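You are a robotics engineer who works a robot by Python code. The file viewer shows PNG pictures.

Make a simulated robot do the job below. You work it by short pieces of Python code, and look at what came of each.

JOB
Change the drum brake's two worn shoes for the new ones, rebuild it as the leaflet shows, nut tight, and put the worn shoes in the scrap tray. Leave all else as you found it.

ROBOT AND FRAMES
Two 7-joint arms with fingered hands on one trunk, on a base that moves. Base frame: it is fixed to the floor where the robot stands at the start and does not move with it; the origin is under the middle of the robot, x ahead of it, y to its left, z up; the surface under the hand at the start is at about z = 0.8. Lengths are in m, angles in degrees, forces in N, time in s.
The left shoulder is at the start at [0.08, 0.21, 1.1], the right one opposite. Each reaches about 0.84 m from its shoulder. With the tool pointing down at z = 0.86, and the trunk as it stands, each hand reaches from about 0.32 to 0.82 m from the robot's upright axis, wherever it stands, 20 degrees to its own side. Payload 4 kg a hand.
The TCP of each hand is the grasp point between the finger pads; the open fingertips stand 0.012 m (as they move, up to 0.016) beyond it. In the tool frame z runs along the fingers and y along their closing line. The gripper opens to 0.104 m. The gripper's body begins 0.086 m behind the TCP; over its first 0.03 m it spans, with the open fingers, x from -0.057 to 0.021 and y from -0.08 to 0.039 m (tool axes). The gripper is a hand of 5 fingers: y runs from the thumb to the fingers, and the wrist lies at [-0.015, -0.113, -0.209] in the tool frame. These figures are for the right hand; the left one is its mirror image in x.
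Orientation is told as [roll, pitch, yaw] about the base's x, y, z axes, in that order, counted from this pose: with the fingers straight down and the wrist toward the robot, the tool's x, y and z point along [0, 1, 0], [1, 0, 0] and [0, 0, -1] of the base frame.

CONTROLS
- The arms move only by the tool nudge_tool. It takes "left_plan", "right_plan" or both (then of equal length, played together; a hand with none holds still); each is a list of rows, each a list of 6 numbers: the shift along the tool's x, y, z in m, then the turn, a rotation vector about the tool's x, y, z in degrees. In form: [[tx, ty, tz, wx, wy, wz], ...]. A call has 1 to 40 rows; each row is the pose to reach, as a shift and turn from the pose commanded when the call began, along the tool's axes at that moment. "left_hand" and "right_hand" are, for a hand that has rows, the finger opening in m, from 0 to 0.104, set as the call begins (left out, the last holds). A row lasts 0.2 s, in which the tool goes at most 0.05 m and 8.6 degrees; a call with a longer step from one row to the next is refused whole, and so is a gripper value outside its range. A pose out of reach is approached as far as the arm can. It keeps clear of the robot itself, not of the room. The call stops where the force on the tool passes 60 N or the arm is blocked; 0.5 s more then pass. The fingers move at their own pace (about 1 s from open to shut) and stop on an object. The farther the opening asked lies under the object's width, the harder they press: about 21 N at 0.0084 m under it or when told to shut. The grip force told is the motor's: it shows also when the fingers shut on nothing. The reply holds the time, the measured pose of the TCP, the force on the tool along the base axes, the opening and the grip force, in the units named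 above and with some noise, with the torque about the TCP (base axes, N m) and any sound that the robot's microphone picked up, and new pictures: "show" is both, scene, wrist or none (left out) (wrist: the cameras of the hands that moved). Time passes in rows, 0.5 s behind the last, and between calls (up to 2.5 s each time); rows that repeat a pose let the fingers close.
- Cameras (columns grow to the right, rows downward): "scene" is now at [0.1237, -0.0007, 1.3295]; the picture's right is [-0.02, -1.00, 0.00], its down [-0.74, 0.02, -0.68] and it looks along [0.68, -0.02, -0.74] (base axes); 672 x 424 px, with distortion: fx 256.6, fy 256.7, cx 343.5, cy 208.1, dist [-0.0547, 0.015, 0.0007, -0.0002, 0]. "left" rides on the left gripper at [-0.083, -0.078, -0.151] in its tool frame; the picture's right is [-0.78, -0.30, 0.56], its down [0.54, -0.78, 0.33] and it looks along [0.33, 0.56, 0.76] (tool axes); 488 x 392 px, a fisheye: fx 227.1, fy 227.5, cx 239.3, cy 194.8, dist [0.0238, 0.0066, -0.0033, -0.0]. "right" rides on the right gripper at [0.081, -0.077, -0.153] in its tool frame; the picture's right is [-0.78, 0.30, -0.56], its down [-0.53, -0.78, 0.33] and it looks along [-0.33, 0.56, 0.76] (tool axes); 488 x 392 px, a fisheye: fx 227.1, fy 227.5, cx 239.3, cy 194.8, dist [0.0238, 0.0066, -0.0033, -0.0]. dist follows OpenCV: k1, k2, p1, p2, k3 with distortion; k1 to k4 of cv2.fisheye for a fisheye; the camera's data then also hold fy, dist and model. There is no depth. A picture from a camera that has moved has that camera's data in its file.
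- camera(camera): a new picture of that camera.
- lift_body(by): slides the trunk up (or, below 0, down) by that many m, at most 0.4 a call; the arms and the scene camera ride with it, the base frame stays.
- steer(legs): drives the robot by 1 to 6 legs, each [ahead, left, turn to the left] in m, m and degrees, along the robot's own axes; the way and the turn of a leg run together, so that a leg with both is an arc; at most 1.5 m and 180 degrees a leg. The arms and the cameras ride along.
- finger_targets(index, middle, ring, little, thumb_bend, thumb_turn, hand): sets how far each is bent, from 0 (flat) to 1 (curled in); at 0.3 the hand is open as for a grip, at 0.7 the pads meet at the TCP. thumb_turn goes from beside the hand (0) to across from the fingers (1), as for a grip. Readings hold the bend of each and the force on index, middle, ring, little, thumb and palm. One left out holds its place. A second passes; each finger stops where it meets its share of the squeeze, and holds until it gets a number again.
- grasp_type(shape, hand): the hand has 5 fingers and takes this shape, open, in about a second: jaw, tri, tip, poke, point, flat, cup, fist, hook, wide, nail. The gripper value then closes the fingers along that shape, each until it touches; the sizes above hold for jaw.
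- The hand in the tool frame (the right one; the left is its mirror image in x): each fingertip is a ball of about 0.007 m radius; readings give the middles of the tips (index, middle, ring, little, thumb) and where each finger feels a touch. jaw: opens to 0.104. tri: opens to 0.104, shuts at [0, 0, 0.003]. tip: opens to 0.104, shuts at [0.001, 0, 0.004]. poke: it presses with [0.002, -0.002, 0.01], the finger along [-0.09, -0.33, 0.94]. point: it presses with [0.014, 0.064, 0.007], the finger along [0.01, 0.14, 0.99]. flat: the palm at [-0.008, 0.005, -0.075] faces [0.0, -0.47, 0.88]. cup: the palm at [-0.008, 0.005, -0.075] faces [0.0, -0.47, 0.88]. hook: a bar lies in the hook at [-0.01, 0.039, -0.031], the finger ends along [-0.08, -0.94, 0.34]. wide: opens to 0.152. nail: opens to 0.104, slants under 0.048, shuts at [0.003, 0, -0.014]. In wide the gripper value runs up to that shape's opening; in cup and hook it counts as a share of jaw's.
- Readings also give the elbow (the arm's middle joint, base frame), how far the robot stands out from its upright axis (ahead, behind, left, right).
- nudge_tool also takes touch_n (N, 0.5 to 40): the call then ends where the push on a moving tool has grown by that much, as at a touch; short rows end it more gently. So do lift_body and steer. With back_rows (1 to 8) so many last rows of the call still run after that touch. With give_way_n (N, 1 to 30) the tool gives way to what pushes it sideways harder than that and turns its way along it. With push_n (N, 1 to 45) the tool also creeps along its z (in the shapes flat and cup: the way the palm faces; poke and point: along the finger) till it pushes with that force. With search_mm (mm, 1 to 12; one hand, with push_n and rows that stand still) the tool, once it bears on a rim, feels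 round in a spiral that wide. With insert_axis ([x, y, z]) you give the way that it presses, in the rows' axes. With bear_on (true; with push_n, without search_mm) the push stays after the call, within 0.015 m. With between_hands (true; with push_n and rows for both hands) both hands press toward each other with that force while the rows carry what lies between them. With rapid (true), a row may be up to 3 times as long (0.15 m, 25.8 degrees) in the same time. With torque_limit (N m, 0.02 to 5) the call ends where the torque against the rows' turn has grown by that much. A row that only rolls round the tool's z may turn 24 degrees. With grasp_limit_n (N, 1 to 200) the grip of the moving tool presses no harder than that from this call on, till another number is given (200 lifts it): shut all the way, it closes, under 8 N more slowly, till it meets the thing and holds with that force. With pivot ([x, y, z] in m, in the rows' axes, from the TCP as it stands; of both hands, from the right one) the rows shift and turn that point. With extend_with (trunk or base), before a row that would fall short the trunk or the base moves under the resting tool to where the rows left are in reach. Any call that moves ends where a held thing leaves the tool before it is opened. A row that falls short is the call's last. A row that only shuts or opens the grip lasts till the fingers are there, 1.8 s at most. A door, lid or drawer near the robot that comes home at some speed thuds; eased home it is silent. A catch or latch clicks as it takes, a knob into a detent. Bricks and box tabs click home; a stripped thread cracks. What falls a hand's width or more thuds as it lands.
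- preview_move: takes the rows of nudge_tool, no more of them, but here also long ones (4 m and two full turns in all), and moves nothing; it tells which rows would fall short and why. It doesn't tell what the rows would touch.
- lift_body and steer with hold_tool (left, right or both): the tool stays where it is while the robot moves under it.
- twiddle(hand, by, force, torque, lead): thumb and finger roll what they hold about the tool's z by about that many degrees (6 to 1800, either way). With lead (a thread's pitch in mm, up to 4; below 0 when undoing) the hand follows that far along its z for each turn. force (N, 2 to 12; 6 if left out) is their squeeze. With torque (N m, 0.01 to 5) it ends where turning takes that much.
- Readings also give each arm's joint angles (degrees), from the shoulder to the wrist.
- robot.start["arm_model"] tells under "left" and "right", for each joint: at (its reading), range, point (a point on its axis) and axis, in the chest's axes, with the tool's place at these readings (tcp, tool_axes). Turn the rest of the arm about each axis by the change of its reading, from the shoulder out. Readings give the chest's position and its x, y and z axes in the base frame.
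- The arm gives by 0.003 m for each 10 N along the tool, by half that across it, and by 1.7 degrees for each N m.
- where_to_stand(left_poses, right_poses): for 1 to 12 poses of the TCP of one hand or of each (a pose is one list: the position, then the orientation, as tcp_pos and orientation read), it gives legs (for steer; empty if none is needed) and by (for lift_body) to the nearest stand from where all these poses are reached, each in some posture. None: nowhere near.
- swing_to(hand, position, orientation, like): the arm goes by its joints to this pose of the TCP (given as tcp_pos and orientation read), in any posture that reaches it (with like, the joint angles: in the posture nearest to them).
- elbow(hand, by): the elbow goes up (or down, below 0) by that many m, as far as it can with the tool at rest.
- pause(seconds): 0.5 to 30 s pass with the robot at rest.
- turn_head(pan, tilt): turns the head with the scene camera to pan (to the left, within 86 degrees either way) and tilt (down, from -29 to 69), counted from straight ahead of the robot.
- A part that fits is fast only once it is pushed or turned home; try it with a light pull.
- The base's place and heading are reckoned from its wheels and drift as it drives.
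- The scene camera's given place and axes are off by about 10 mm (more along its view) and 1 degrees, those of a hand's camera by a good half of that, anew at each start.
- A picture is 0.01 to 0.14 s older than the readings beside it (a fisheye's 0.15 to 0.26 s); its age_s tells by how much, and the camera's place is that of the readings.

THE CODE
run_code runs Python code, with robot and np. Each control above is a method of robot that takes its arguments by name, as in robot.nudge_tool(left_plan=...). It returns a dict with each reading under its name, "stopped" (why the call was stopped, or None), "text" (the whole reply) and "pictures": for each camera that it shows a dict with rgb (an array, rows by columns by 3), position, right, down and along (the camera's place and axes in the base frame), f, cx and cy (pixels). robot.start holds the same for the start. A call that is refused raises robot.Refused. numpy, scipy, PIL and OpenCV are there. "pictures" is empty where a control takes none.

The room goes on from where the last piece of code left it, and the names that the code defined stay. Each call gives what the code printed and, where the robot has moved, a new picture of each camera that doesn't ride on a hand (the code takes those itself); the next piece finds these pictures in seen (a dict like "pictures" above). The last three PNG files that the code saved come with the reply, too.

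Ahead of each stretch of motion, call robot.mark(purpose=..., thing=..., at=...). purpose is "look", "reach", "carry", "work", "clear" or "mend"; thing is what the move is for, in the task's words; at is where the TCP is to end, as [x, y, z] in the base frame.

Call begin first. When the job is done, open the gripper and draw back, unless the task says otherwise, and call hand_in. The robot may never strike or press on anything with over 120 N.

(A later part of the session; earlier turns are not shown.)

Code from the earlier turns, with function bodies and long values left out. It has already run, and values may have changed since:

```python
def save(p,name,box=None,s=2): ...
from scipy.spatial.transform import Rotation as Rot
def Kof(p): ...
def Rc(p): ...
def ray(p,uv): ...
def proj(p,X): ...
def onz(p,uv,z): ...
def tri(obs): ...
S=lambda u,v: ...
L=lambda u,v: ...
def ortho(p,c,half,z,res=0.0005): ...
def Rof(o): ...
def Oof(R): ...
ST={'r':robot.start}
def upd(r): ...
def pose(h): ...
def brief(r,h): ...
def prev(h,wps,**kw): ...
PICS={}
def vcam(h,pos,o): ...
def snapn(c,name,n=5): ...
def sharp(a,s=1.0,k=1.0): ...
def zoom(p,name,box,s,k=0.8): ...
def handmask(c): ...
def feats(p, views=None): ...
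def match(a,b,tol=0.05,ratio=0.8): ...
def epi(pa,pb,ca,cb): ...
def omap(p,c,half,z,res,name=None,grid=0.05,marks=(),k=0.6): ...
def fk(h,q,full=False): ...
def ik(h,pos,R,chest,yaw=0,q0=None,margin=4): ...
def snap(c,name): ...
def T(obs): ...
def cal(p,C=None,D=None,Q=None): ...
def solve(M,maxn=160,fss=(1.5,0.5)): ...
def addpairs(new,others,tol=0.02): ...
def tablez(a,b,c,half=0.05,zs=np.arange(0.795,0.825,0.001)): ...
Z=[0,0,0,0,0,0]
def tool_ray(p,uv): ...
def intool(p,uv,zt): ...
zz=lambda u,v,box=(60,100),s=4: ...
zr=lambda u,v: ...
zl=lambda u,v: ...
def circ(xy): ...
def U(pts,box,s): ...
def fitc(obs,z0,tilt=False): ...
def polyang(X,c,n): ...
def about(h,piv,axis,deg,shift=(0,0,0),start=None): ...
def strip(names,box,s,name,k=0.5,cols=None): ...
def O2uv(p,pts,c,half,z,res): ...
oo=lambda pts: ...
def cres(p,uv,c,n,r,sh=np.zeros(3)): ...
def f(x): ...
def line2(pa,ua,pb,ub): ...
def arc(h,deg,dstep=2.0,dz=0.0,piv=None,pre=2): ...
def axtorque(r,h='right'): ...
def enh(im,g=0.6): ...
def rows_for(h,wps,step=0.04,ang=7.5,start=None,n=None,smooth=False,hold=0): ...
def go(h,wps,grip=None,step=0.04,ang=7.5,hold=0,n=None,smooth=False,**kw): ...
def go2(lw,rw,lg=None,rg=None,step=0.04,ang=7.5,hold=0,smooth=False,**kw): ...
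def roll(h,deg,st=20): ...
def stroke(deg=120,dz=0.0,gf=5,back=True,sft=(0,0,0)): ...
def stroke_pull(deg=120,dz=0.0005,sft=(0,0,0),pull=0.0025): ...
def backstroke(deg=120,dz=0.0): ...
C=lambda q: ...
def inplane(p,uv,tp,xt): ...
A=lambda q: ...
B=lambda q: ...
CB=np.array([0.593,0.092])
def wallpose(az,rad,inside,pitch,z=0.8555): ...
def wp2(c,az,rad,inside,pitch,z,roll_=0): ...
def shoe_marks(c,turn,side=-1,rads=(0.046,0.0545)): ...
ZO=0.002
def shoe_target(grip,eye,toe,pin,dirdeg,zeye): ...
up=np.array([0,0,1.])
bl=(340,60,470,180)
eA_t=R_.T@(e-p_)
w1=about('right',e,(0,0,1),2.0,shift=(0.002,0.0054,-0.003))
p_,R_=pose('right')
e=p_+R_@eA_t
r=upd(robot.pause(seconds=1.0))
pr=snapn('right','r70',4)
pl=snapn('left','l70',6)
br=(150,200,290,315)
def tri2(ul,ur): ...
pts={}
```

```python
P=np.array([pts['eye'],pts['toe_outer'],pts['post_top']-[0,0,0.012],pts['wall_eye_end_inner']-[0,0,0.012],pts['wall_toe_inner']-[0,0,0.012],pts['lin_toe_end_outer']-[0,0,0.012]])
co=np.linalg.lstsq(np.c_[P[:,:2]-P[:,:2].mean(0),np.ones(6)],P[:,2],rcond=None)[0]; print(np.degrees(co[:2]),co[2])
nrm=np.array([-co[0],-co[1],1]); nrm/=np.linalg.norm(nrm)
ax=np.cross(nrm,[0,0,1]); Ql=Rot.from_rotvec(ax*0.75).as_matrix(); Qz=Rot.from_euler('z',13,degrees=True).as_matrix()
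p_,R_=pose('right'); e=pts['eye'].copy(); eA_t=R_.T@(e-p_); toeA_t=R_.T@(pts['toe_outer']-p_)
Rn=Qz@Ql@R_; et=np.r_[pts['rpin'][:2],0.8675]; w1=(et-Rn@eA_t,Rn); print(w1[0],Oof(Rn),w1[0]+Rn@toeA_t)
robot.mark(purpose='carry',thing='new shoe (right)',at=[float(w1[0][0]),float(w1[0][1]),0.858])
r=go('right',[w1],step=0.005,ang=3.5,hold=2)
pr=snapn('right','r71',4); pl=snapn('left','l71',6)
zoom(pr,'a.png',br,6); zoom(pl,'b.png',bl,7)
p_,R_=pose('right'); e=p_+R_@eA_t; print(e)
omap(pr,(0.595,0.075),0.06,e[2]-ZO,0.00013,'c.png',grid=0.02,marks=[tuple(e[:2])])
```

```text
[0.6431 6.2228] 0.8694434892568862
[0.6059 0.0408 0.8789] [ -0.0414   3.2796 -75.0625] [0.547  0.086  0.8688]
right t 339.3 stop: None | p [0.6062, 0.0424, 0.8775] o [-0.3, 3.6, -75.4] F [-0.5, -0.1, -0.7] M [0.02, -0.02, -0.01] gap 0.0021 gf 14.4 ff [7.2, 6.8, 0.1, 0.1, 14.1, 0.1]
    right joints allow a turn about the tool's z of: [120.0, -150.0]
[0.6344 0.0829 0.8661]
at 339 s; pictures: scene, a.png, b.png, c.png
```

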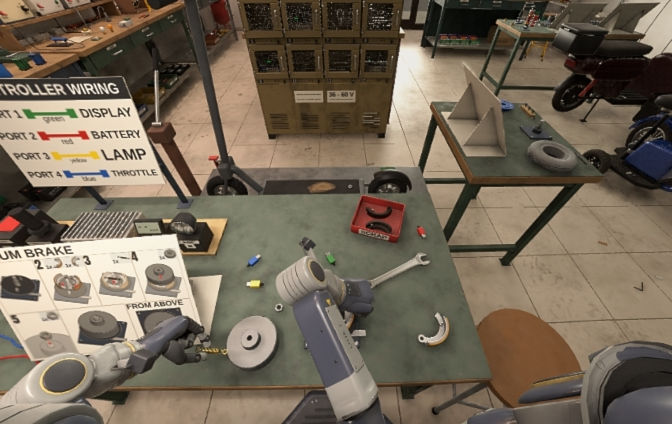

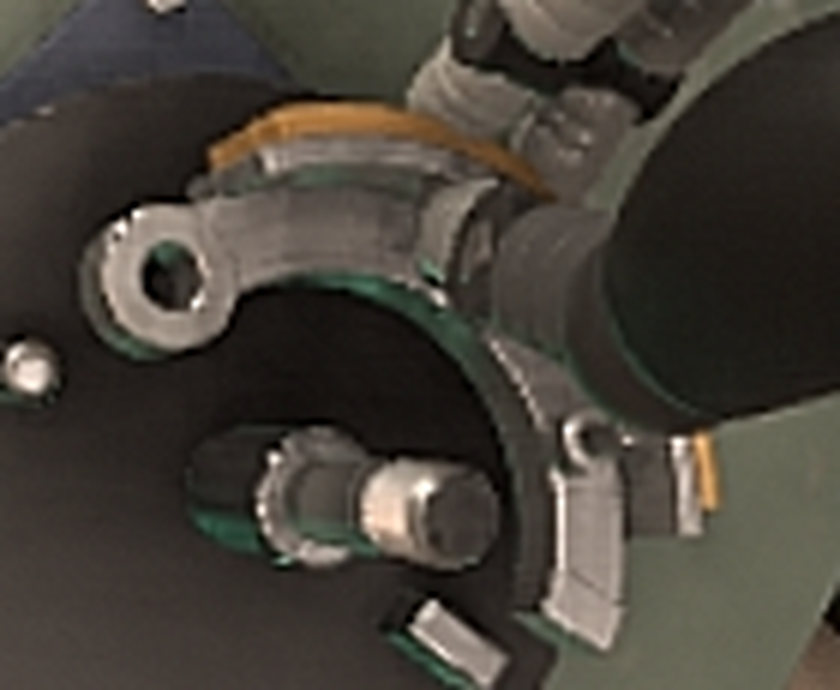

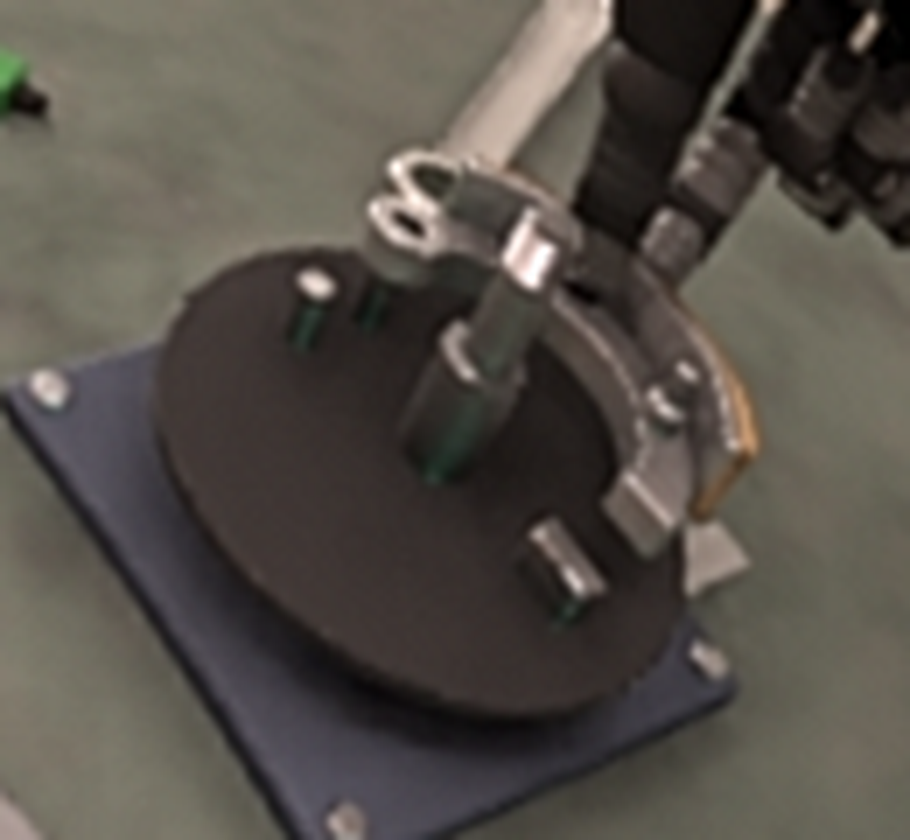

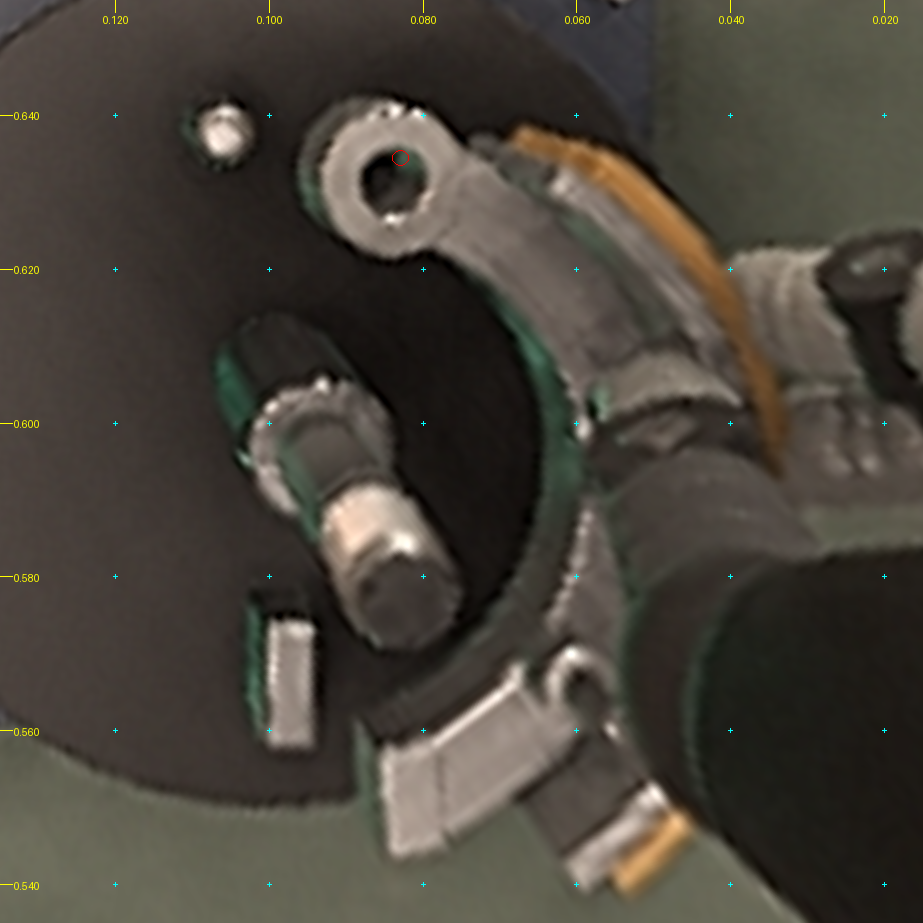

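```python
for n,ul,ur in [('eye',(407,219),(171,276)),('toe_outer',(663,520),(612,648)),('toe_inner',(622,473),(545,606)),('post_top',(686,375),(631,440)),('wall_toe_inner',(727,447),(680,535)),('lpin',(317,284),(31,371)),('axle',(551,226),(458,517)),('cam_near',(596,590),(497,671))]:
    o=tri2(ul,ur); pts[n]=o[0]; print(n,o)
```

```text
eye (array([0.6313, 0.0841, 0.869 ]), [array([-0.9, -0.1]), array([ 1.7, -0.1])])
toe_outer (array([0.5456, 0.0841, 0.8686]), [array([-0.4,  0. ]), array([ 0.6, -0.1])])
toe_inner (array([0.5585, 0.0848, 0.8677]), [array([-0.7,  0. ]), array([ 1.2, -0.2])])
post_top (array([0.5677, 0.0611, 0.8795]), [array([-0.7,  0.1]), array([ 1.2, -0.2])])
wall_toe_inner (array([0.5507, 0.066 , 0.8784]), [array([-1.2,  0.2]), array([ 2. , -0.4])])
lpin (array([0.6343, 0.1026, 0.8517]), [array([-1. , -0.2]), array([ 2. , -0.1])])
axle (array([0.5948, 0.0924, 0.9013]), [array([-0.8,  0. ]), array([ 1.7, -0.3])])
cam_near (array([0.5466, 0.092 , 0.8476]), [array([-1.4, -0. ]), array([ 2.1, -0.3])])
at 339 s; pictures: none, as the robot has not moved
```

```python
e=pts['eye']
w1=about('right',e,(0,0,1),-2.0,shift=(0.0027,-0.0031,-0.002))
w2=(w1[0]+[0,0,-0.023],w1[1])
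r=go('right',[w1,w2],step=0.0025,touch_n=4)
print(r['right_fingertips'])
pr=snapn('right','r72',4); pl=snapn('left','l72',6)
zoom(pr,'a.png',br,6); zoom(pl,'b.png',bl,7)
omap(pr,(0.595,0.075),0.06,0.845,0.00013,'c.png',grid=0.02)
```

```text
right t 341.7 stop: stopped in row 9 (right hand): the force on the tool changed by as much as was asked; the commanded pose now lies on the row's line, as far along as the tool got | p [0.6071, 0.0382, 0.8637] o [0.1, 3.1, -77.1] F [-0.6, -1.2, -0.1] M [0.0, -0.01, -0.02] gap 0.0015 gf 13.7 ff [7.7, 6.8, 0.1, 0.1, 13.3, 0.1]
    right joints allow a turn about the tool's z of: [120.0, -150.0] / stopped in row 9 (right hand): the force on the tool changed by as much as was asked; the commanded pose now lies on the row's line, as far along as the tool got
[[0.0096, 0.0063, 0.0052], [-0.009, 0.0091, 0.0041], [-0.0248, -0.0039, -0.0662], [-0.0377, -0.0053, -0.0706], [-0.0004, -0.0089, 0.0034]]
at 342 s; pictures: scene, a.png, b.png, c.png
```

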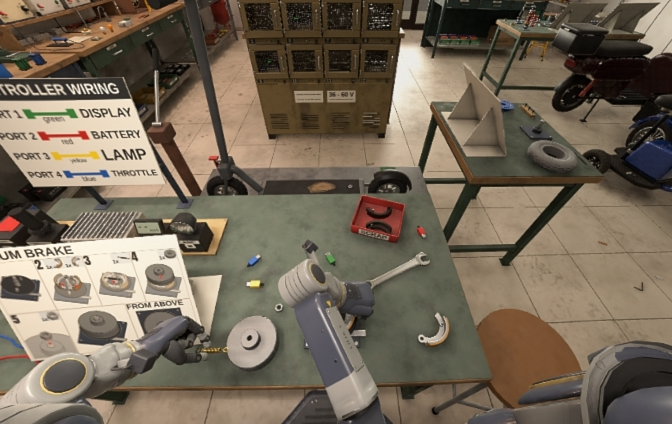

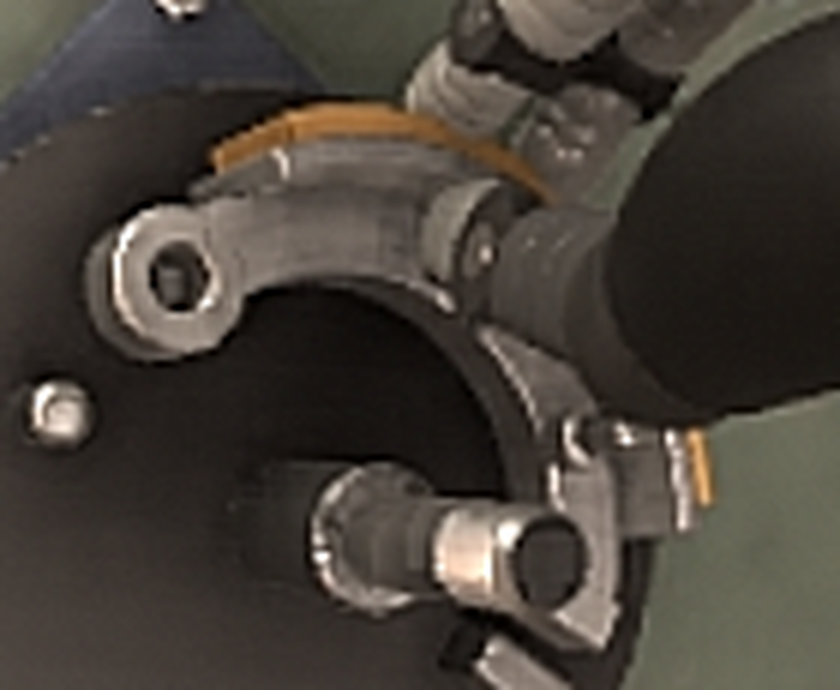

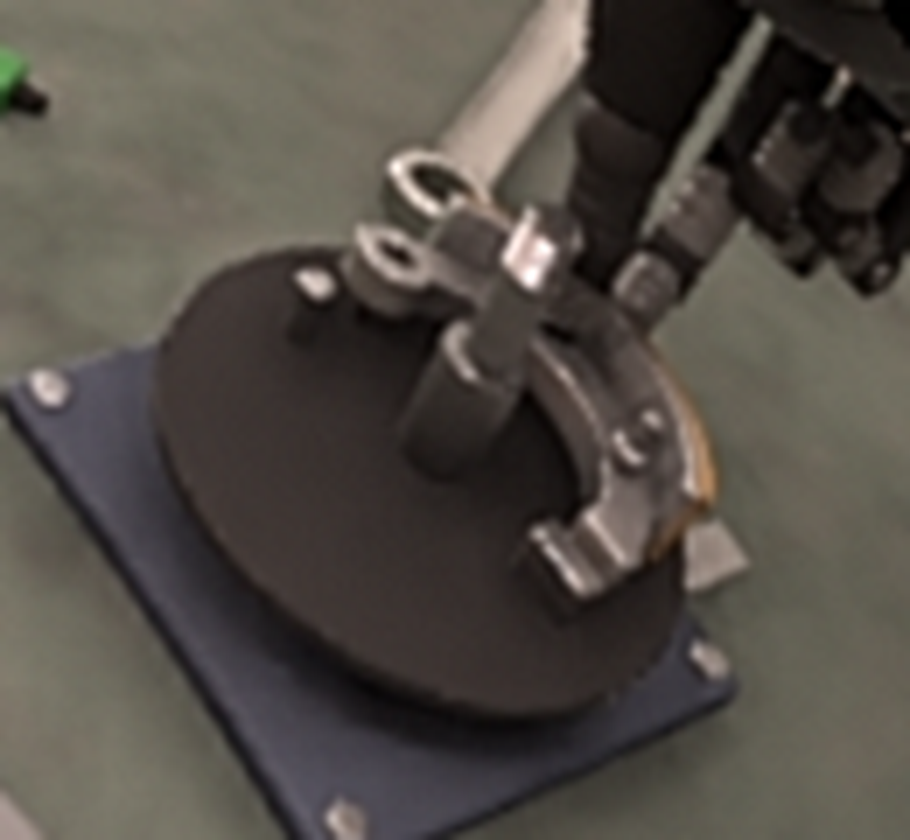

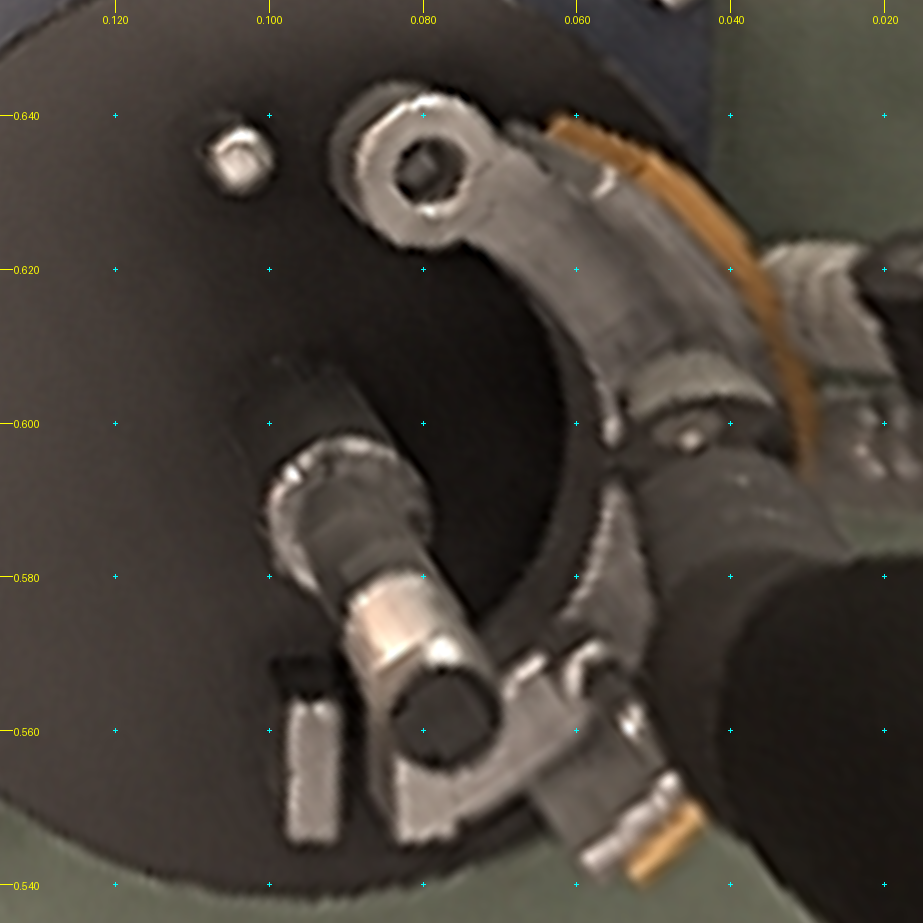

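```python
for n,ul,ur in [('eye',(394,254),(181,276)),('toe_outer',(623,566),(606,645)),('post_top',(650,421),(627,433)),('wall_toe_inner',(690,500),(682,527)),('wall_eye_inner',(460,203),(283,165)),('lpin',(317,284),(63,413)),('axle',(551,226),(548,560))]:
    o=tri2(ul,ur); pts[n]=o[0]; print(n,o)
ps=snapn('scene','s72',4); zoom(ps,'a.png',(290,260,410,360),8); save(pr,'b.png',None,2)
```

```text
eye (array([0.6333, 0.0805, 0.8558]), [array([-1.1, -0.1]), array([ 2.3, -0.3])])
toe_outer (array([0.5475, 0.0826, 0.8502]), [array([-0.9,  0.1]), array([ 1.5, -0.4])])
post_top (array([0.5698, 0.0585, 0.862 ]), [array([-0.9,  0.1]), array([ 1.6, -0.4])])
wall_toe_inner (array([0.5513, 0.0629, 0.8595]), [array([-1.3,  0.2]), array([ 2.2, -0.5])])
wall_eye_inner (array([0.6337, 0.0639, 0.867 ]), [array([-1.3,  0. ]), array([ 2.8, -0.4])])
lpin (array([0.6338, 0.1033, 0.8521]), [array([-1.2, -0.2]), array([ 2.4, -0.3])])
axle (array([0.5942, 0.093 , 0.9016]), [array([-0.9,  0.1]), array([ 2. , -0.5])])
at 342 s; pictures: a.png, b.png
```

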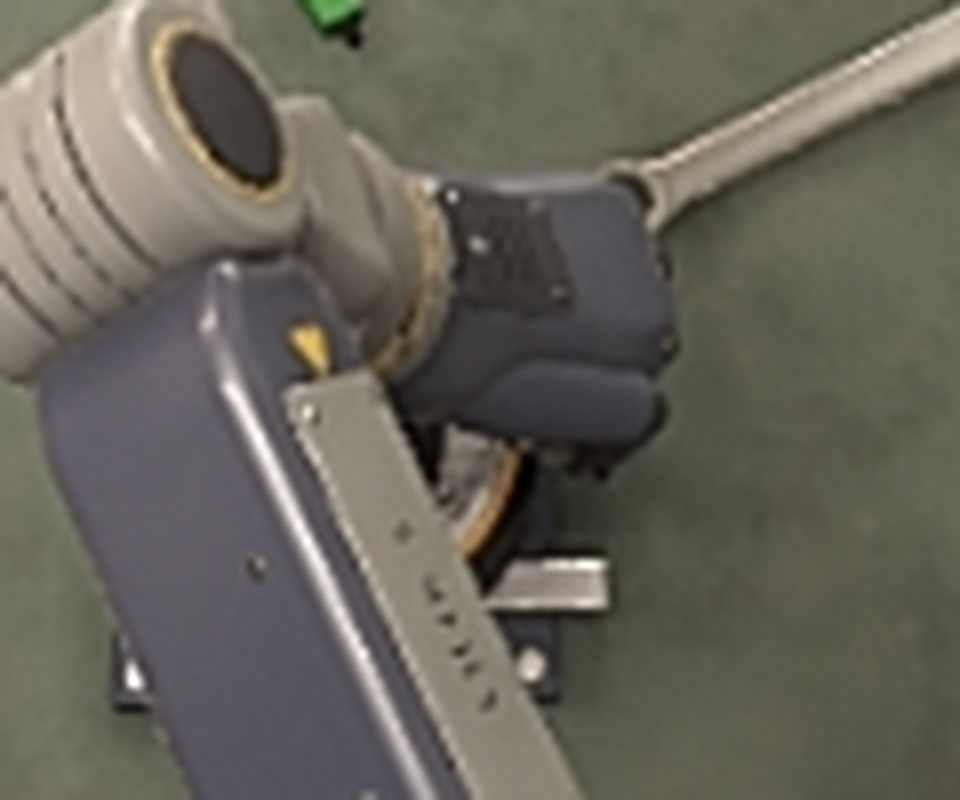

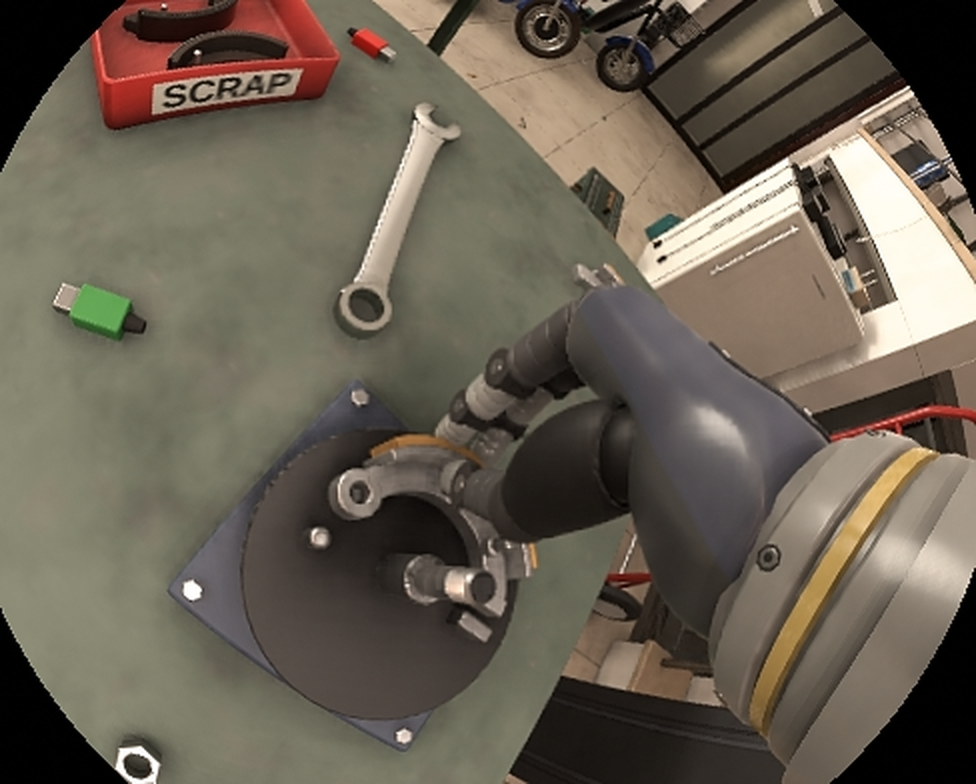

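```python
robot.mark(purpose='work',thing='new shoe (right)',at=[0.608,0.039,0.858])
w1=about('right',(0.551,0.066,0.836),(0,1,0),4.5,shift=(-0.001,0.0005,-0.001))
r=go('right',[w1],n=5,touch_n=6,hold=1)
pr=snapn('right','r73',4); pl=snapn('left','l73',6)
zoom(pl,'b.png',bl,7)
omap(pr,(0.595,0.075),0.06,0.845,0.00013,'c.png',grid=0.02)
```

```text
right t 343.3 stop: stopped in row 5 (right hand): the force on the tool changed by as much as was asked; the commanded pose now lies on the row's line, as far along as the tool got | p [0.6066, 0.0378, 0.86] o [-3.5, 4.1, -77.7] F [0.1, -2.7, 2.8] M [0.01, -0.03, -0.07] gap 0.0015 gf 13.7 ff [8.8, 6.5, 0.1, 0.0, 13.8, 0.0]
    right joints allow a turn about the tool's z of: [110.0, -150.0] / stopped in row 5 (right hand): the force on the tool changed by as much as was asked; the commanded pose now lies on the row's line, as far along as the tool got
at 343 s; pictures: scene, b.png, c.png
```

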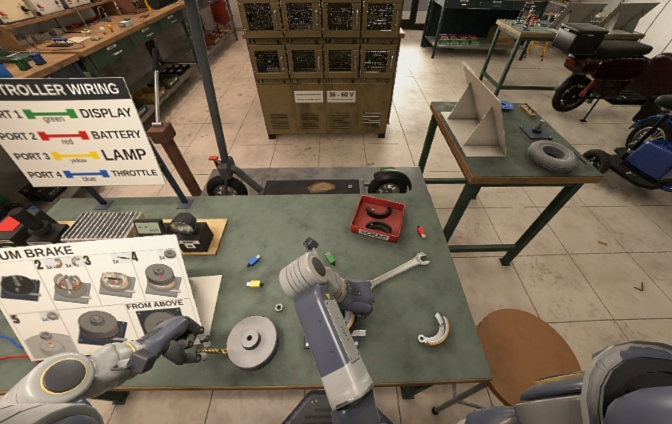

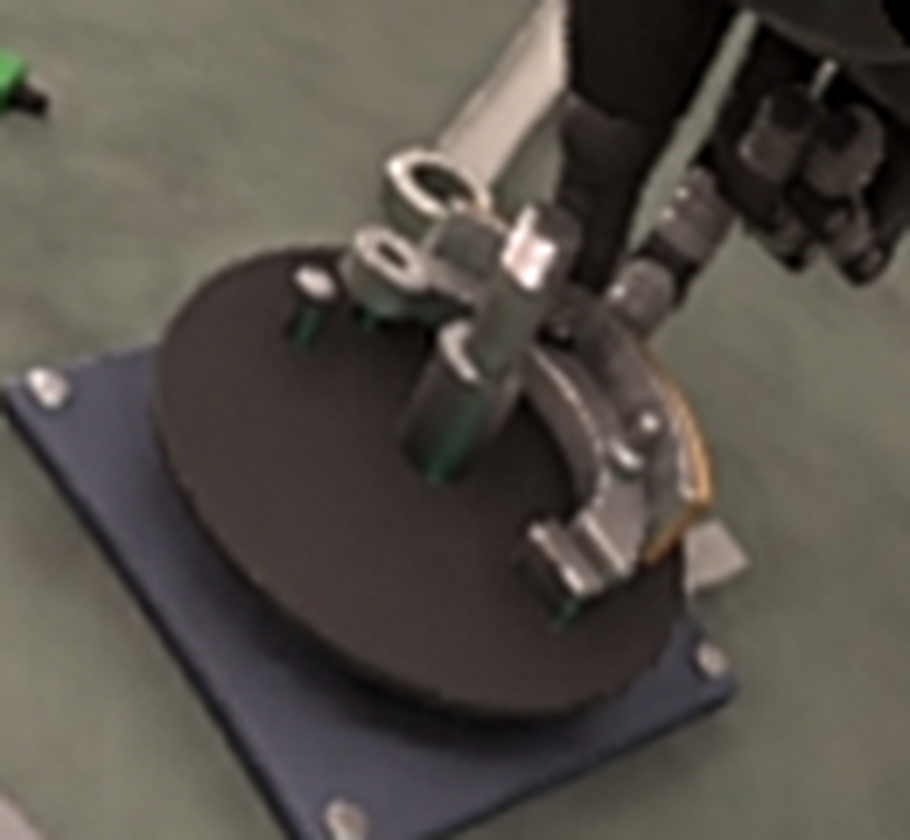

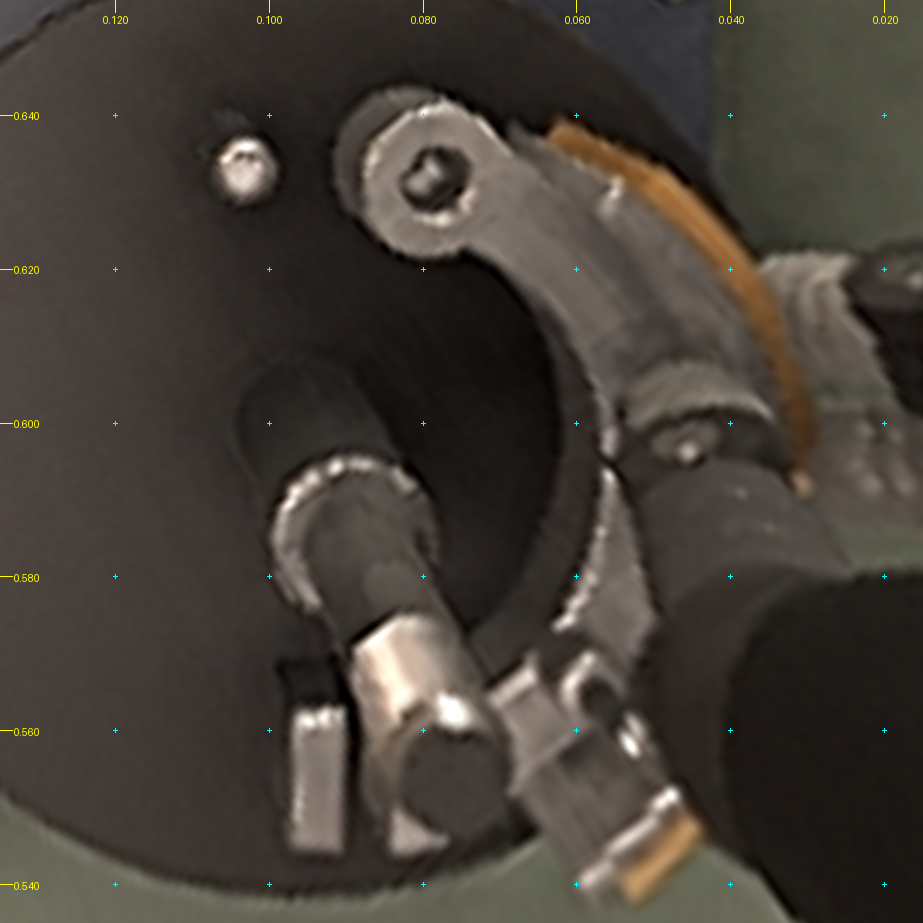

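```python
r=upd(robot.nudge_tool(right_plan=[Z]*3,right_hand=0.016)); brief(r,'right')
pr=snapn('right','r74',4); pl=snapn('left','l74',6)
zoom(pl,'b.png',bl,7)
omap(pr,(0.595,0.075),0.06,0.845,0.00013,'c.png',grid=0.02)
```

```text
right t 345.1 stop: None | p [0.6065, 0.0385, 0.8607] o [-3.6, 4.1, -77.6] F [-0.3, -0.8, 0.1] M [0.03, 0.0, -0.03] gap 0.0166 gf 0.1 ff [0.0, 0.0, 0.0, 0.0, 0.0, 0.0]
    right joints allow a turn about the tool's z of: [110.0, -150.0]
at 345 s; pictures: scene, b.png, c.png
```

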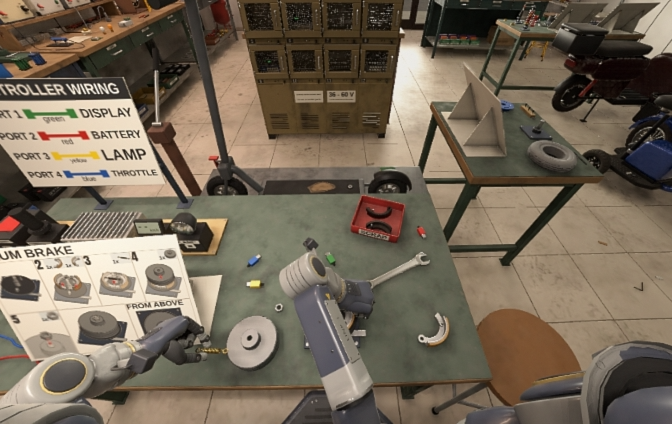

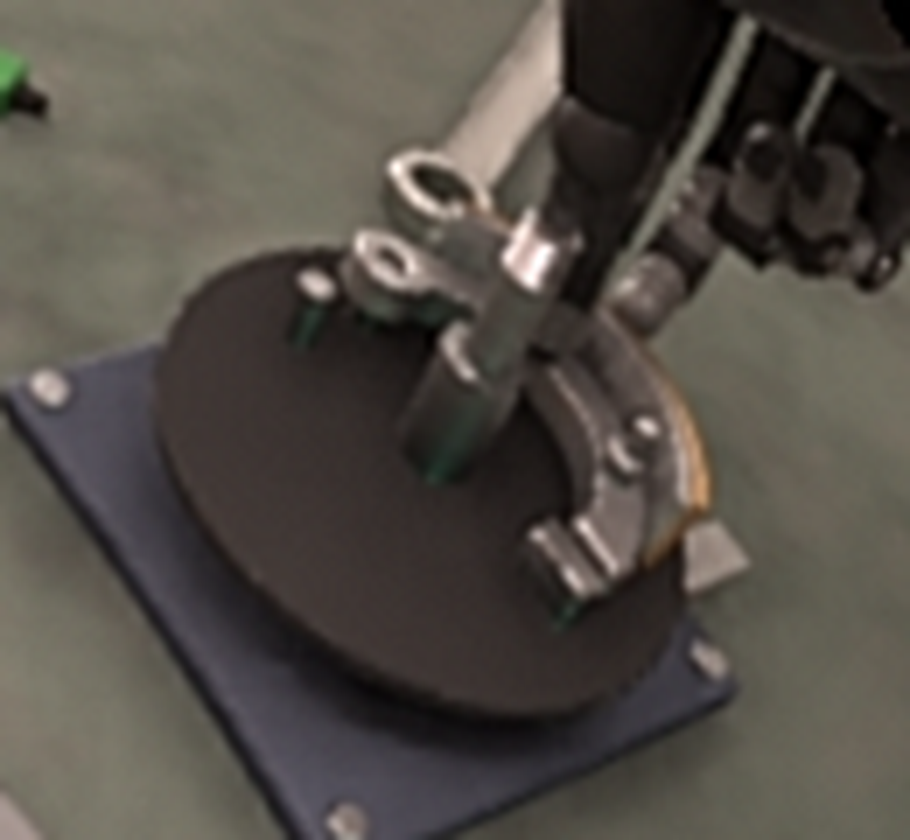

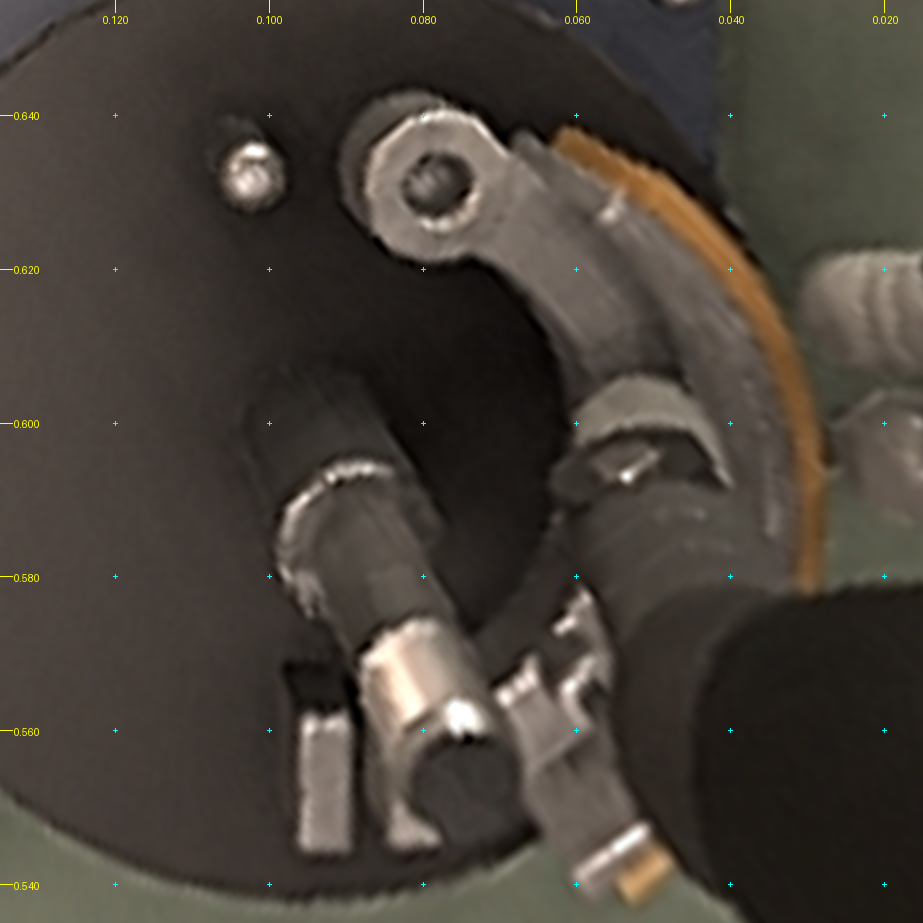

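```python
p_,R_=pose('right')
r=go('right',[(p_+[-0.004,0.0075,-0.001],R_)],step=0.002,touch_n=2.5,hold=1)
pr=snapn('right','r75',4); pl=snapn('left','l75',6)
zoom(pl,'b.png',bl,7)
omap(pr,(0.595,0.075),0.06,0.845,0.00013,'c.png',grid=0.02)
```

```text
right t 346.5 stop: None | p [0.6003, 0.0469, 0.8587] o [-3.6, 4.1, -77.6] F [0.0, -0.9, 0.2] M [0.0, -0.04, 0.01] gap 0.0166 gf 0.1 ff [0.2, 0.2, 0.0, 0.0, 0.0, 0.0]
    right joints allow a turn about the tool's z of: [110.0, -150.0]
at 347 s; pictures: scene, b.png, c.png
```

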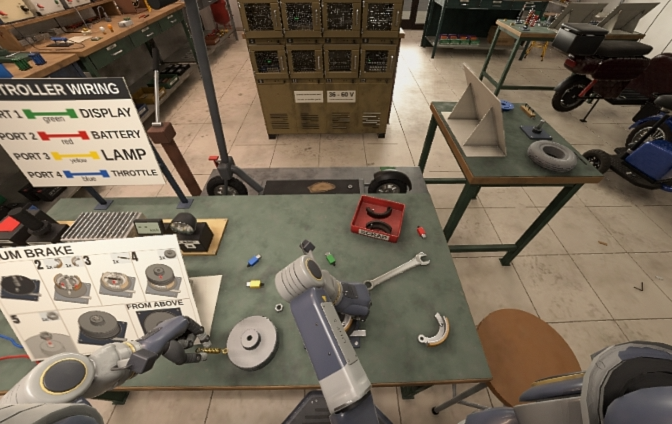

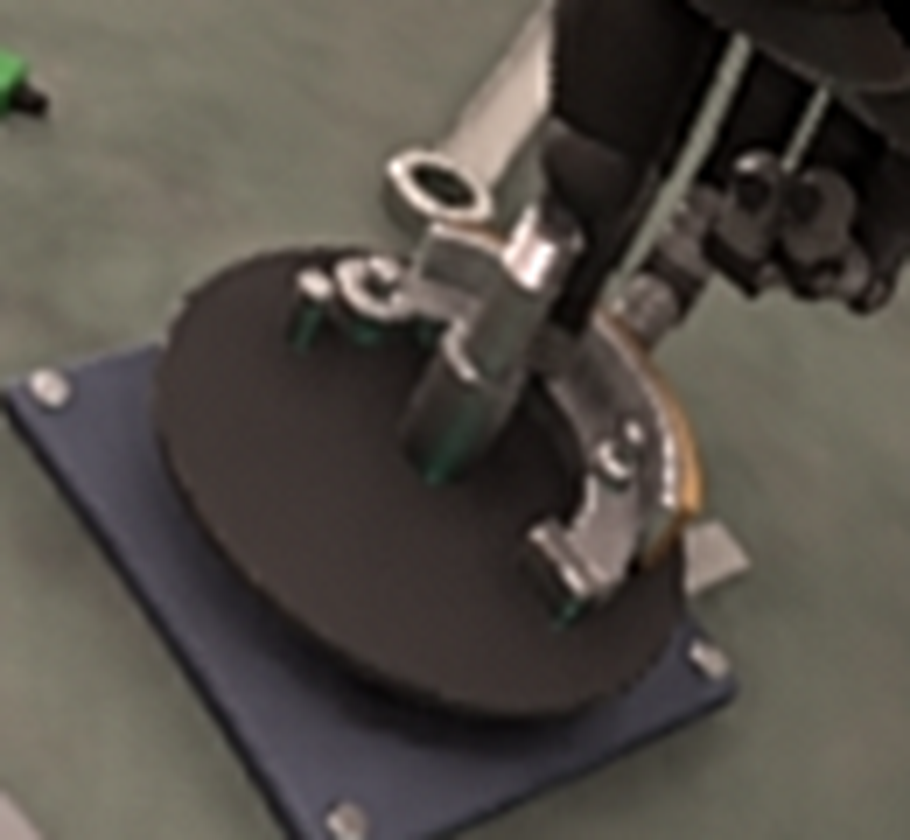

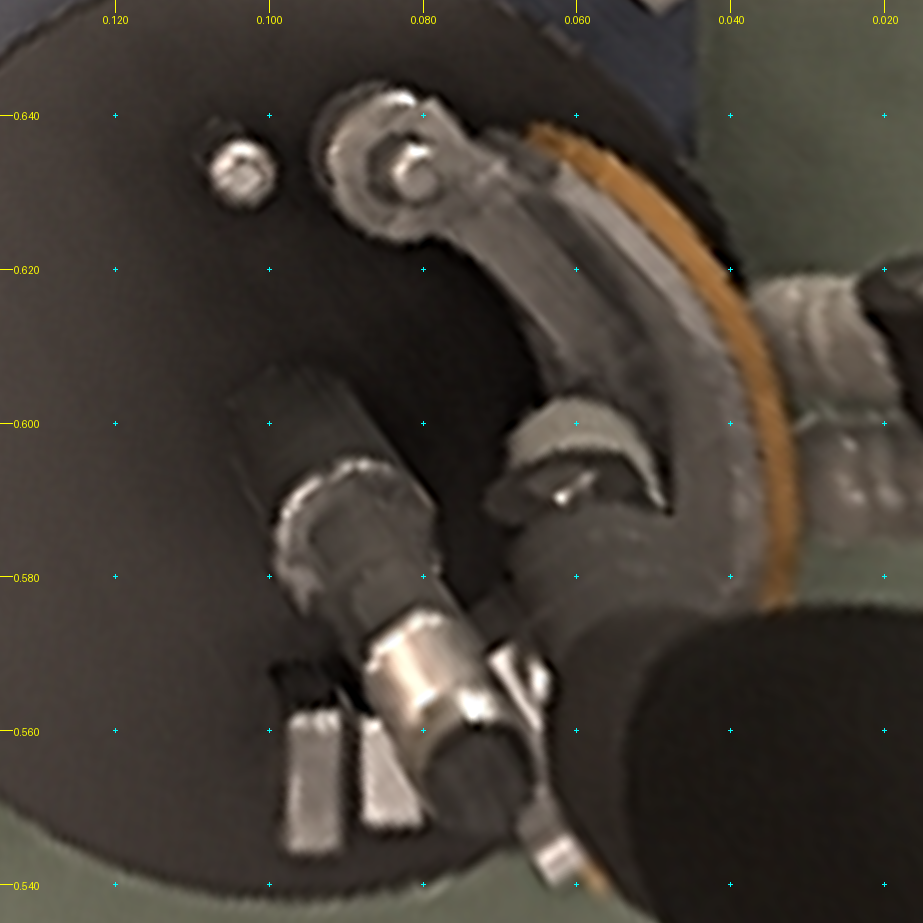

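```python
omap(PICS['r60'],(0.595,0.095),0.06,0.845,0.00013,'a.png',grid=0.02)
ps=snapn('scene','s75',6)
omap(ps,(0.56,-0.16),0.07,0.8235,0.00015,'b.png',grid=0.02)
omap(ps,(0.56,-0.16),0.07,0.8115,0.00015,'c.png',grid=0.02)
pl=PICS['l75']; print(onz(cal(pl),U((634,433),bl,7),0.859))
```

```text
[0.5698 0.06   0.859 ]
at 347 s; pictures: a.png, b.png, c.png
```

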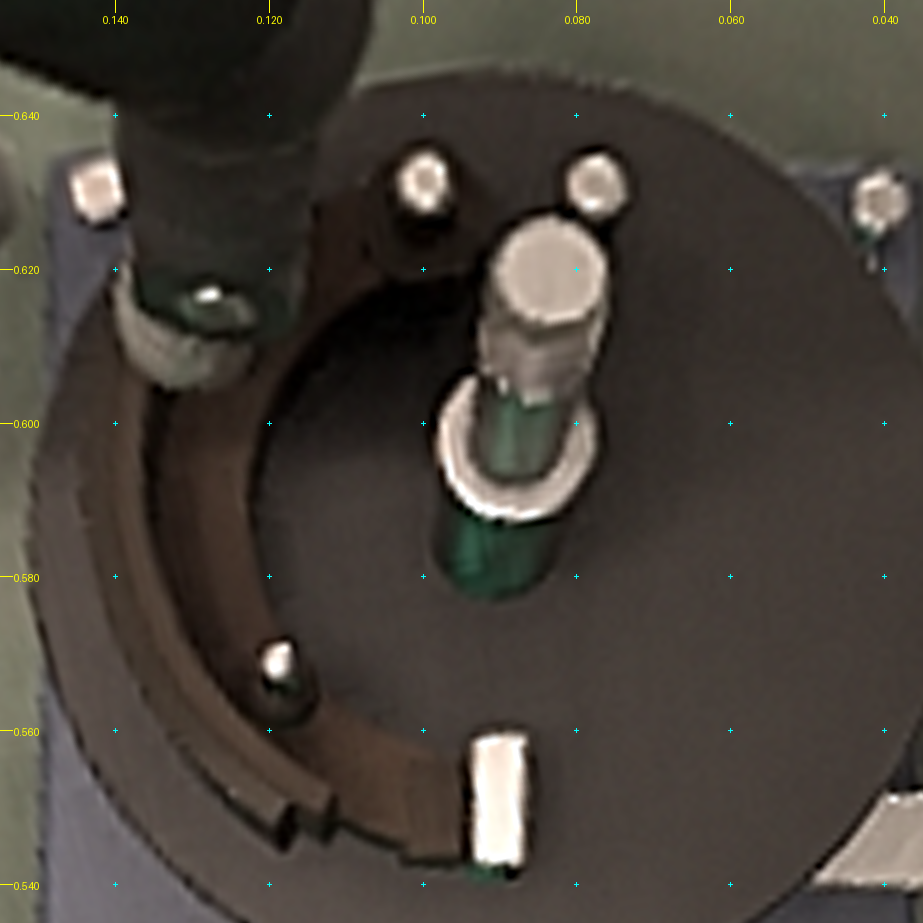

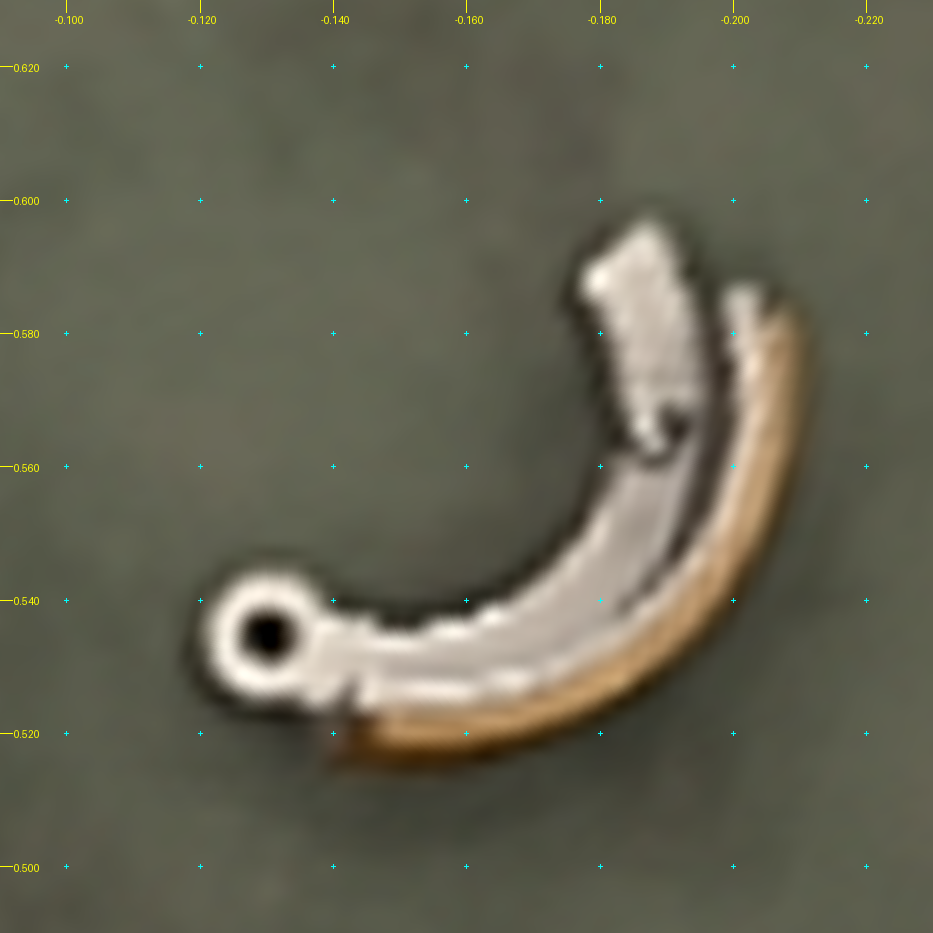

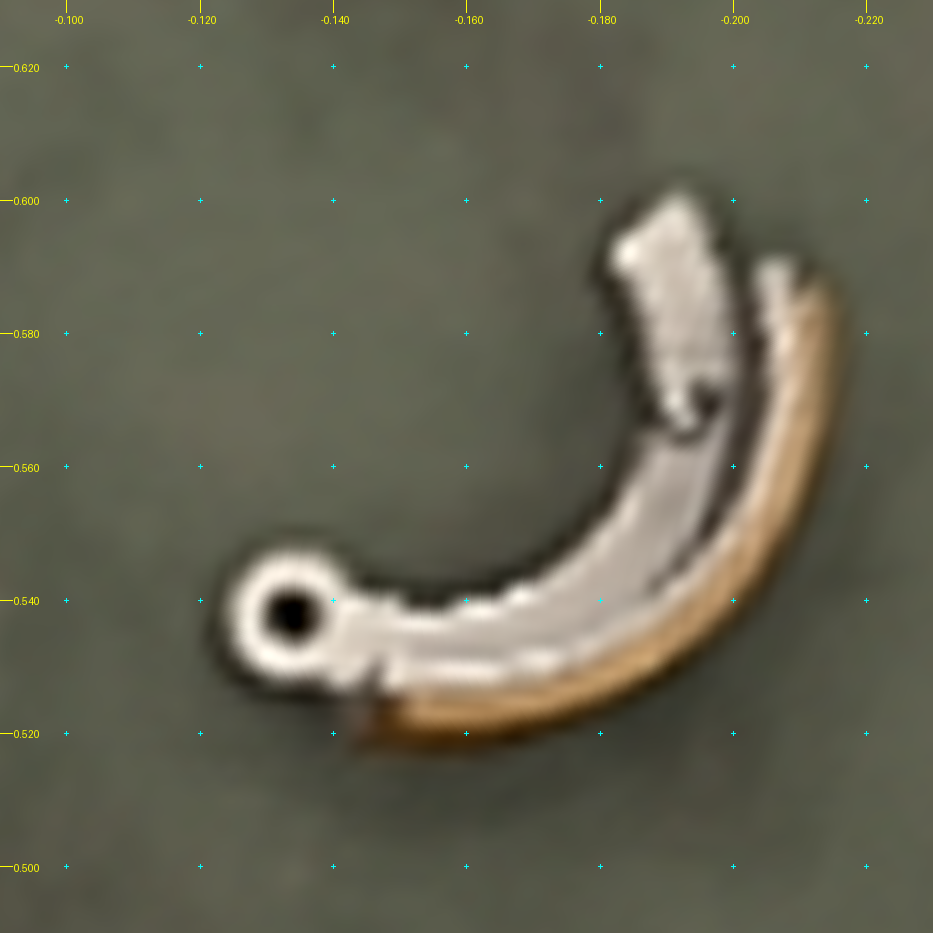

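```python
CS=np.array([0.5731,-0.1559]); TURN_B=132.9; PINL=np.array([0.6329,0.1028])
p_,R_=pose('right')
for azb,pit in ((95,-12),(85,-12)):
    G=wp2(CS,azb+TURN_B,0.05,True,pit,0.8215); Pq=wp2(CB,azb,0.05,True,pit,0.8545)
    Pq=about('right',np.r_[PINL,0.85],(0,0,1),-5,start=Pq)
    wps=[(p_+[0,-0.003,0.025],R_),(p_+[0,-0.05,0.05],Rof((0,0,-55))),(G[0]+[0.01,0.03,0.07],Rof((0,pit,35))),(G[0]+0.03*up,G[1]),G,(G[0]+0.07*up,G[1]),((0.60,-0.02,0.945),Rof((0,pit,-20))),(Pq[0]+[0,0,0.075],Pq[1]),(Pq[0]+0.03*up,Pq[1]),Pq]
    print(azb,G[0],Oof(G[1]),Pq[0],Oof(Pq[1])); prev('right',wps,step=0.1,ang=20)
```

```text
95 [ 0.5391 -0.1935  0.8249] [  0.  -12.   47.9] [0.5922 0.1462 0.8579] [  0. -12. -90.]
right hand would fall short: row 13 (row 13: joint 6 at its end (1 is at the shoulder); short by 0.02 m and 8.0 degrees; another posture of the arm reaches the last pose; with extend_with the robot looks for a place from which the rows are in reach)
right fingertips at the last pose, as now bent (base frame): [[0.604, 0.13, 0.858], [0.586, 0.131, 0.858], [0.57, 0.165, 0.912], [0.559, 0.167, 0.917], [0.595, 0.161, 0.852]]
85 [ 0.5331 -0.1871  0.8249] [ -0.  -12.   37.9] [0.601  0.1455 0.8579] [   0.  -12. -100.]
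every row is in reach
right fingertips at the last pose, as now bent (base frame): [[0.61, 0.128, 0.858], [0.592, 0.132, 0.858], [0.582, 0.168, 0.912], [0.571, 0.172, 0.917], [0.606, 0.16, 0.852]]
at 347 s; pictures: scene
```

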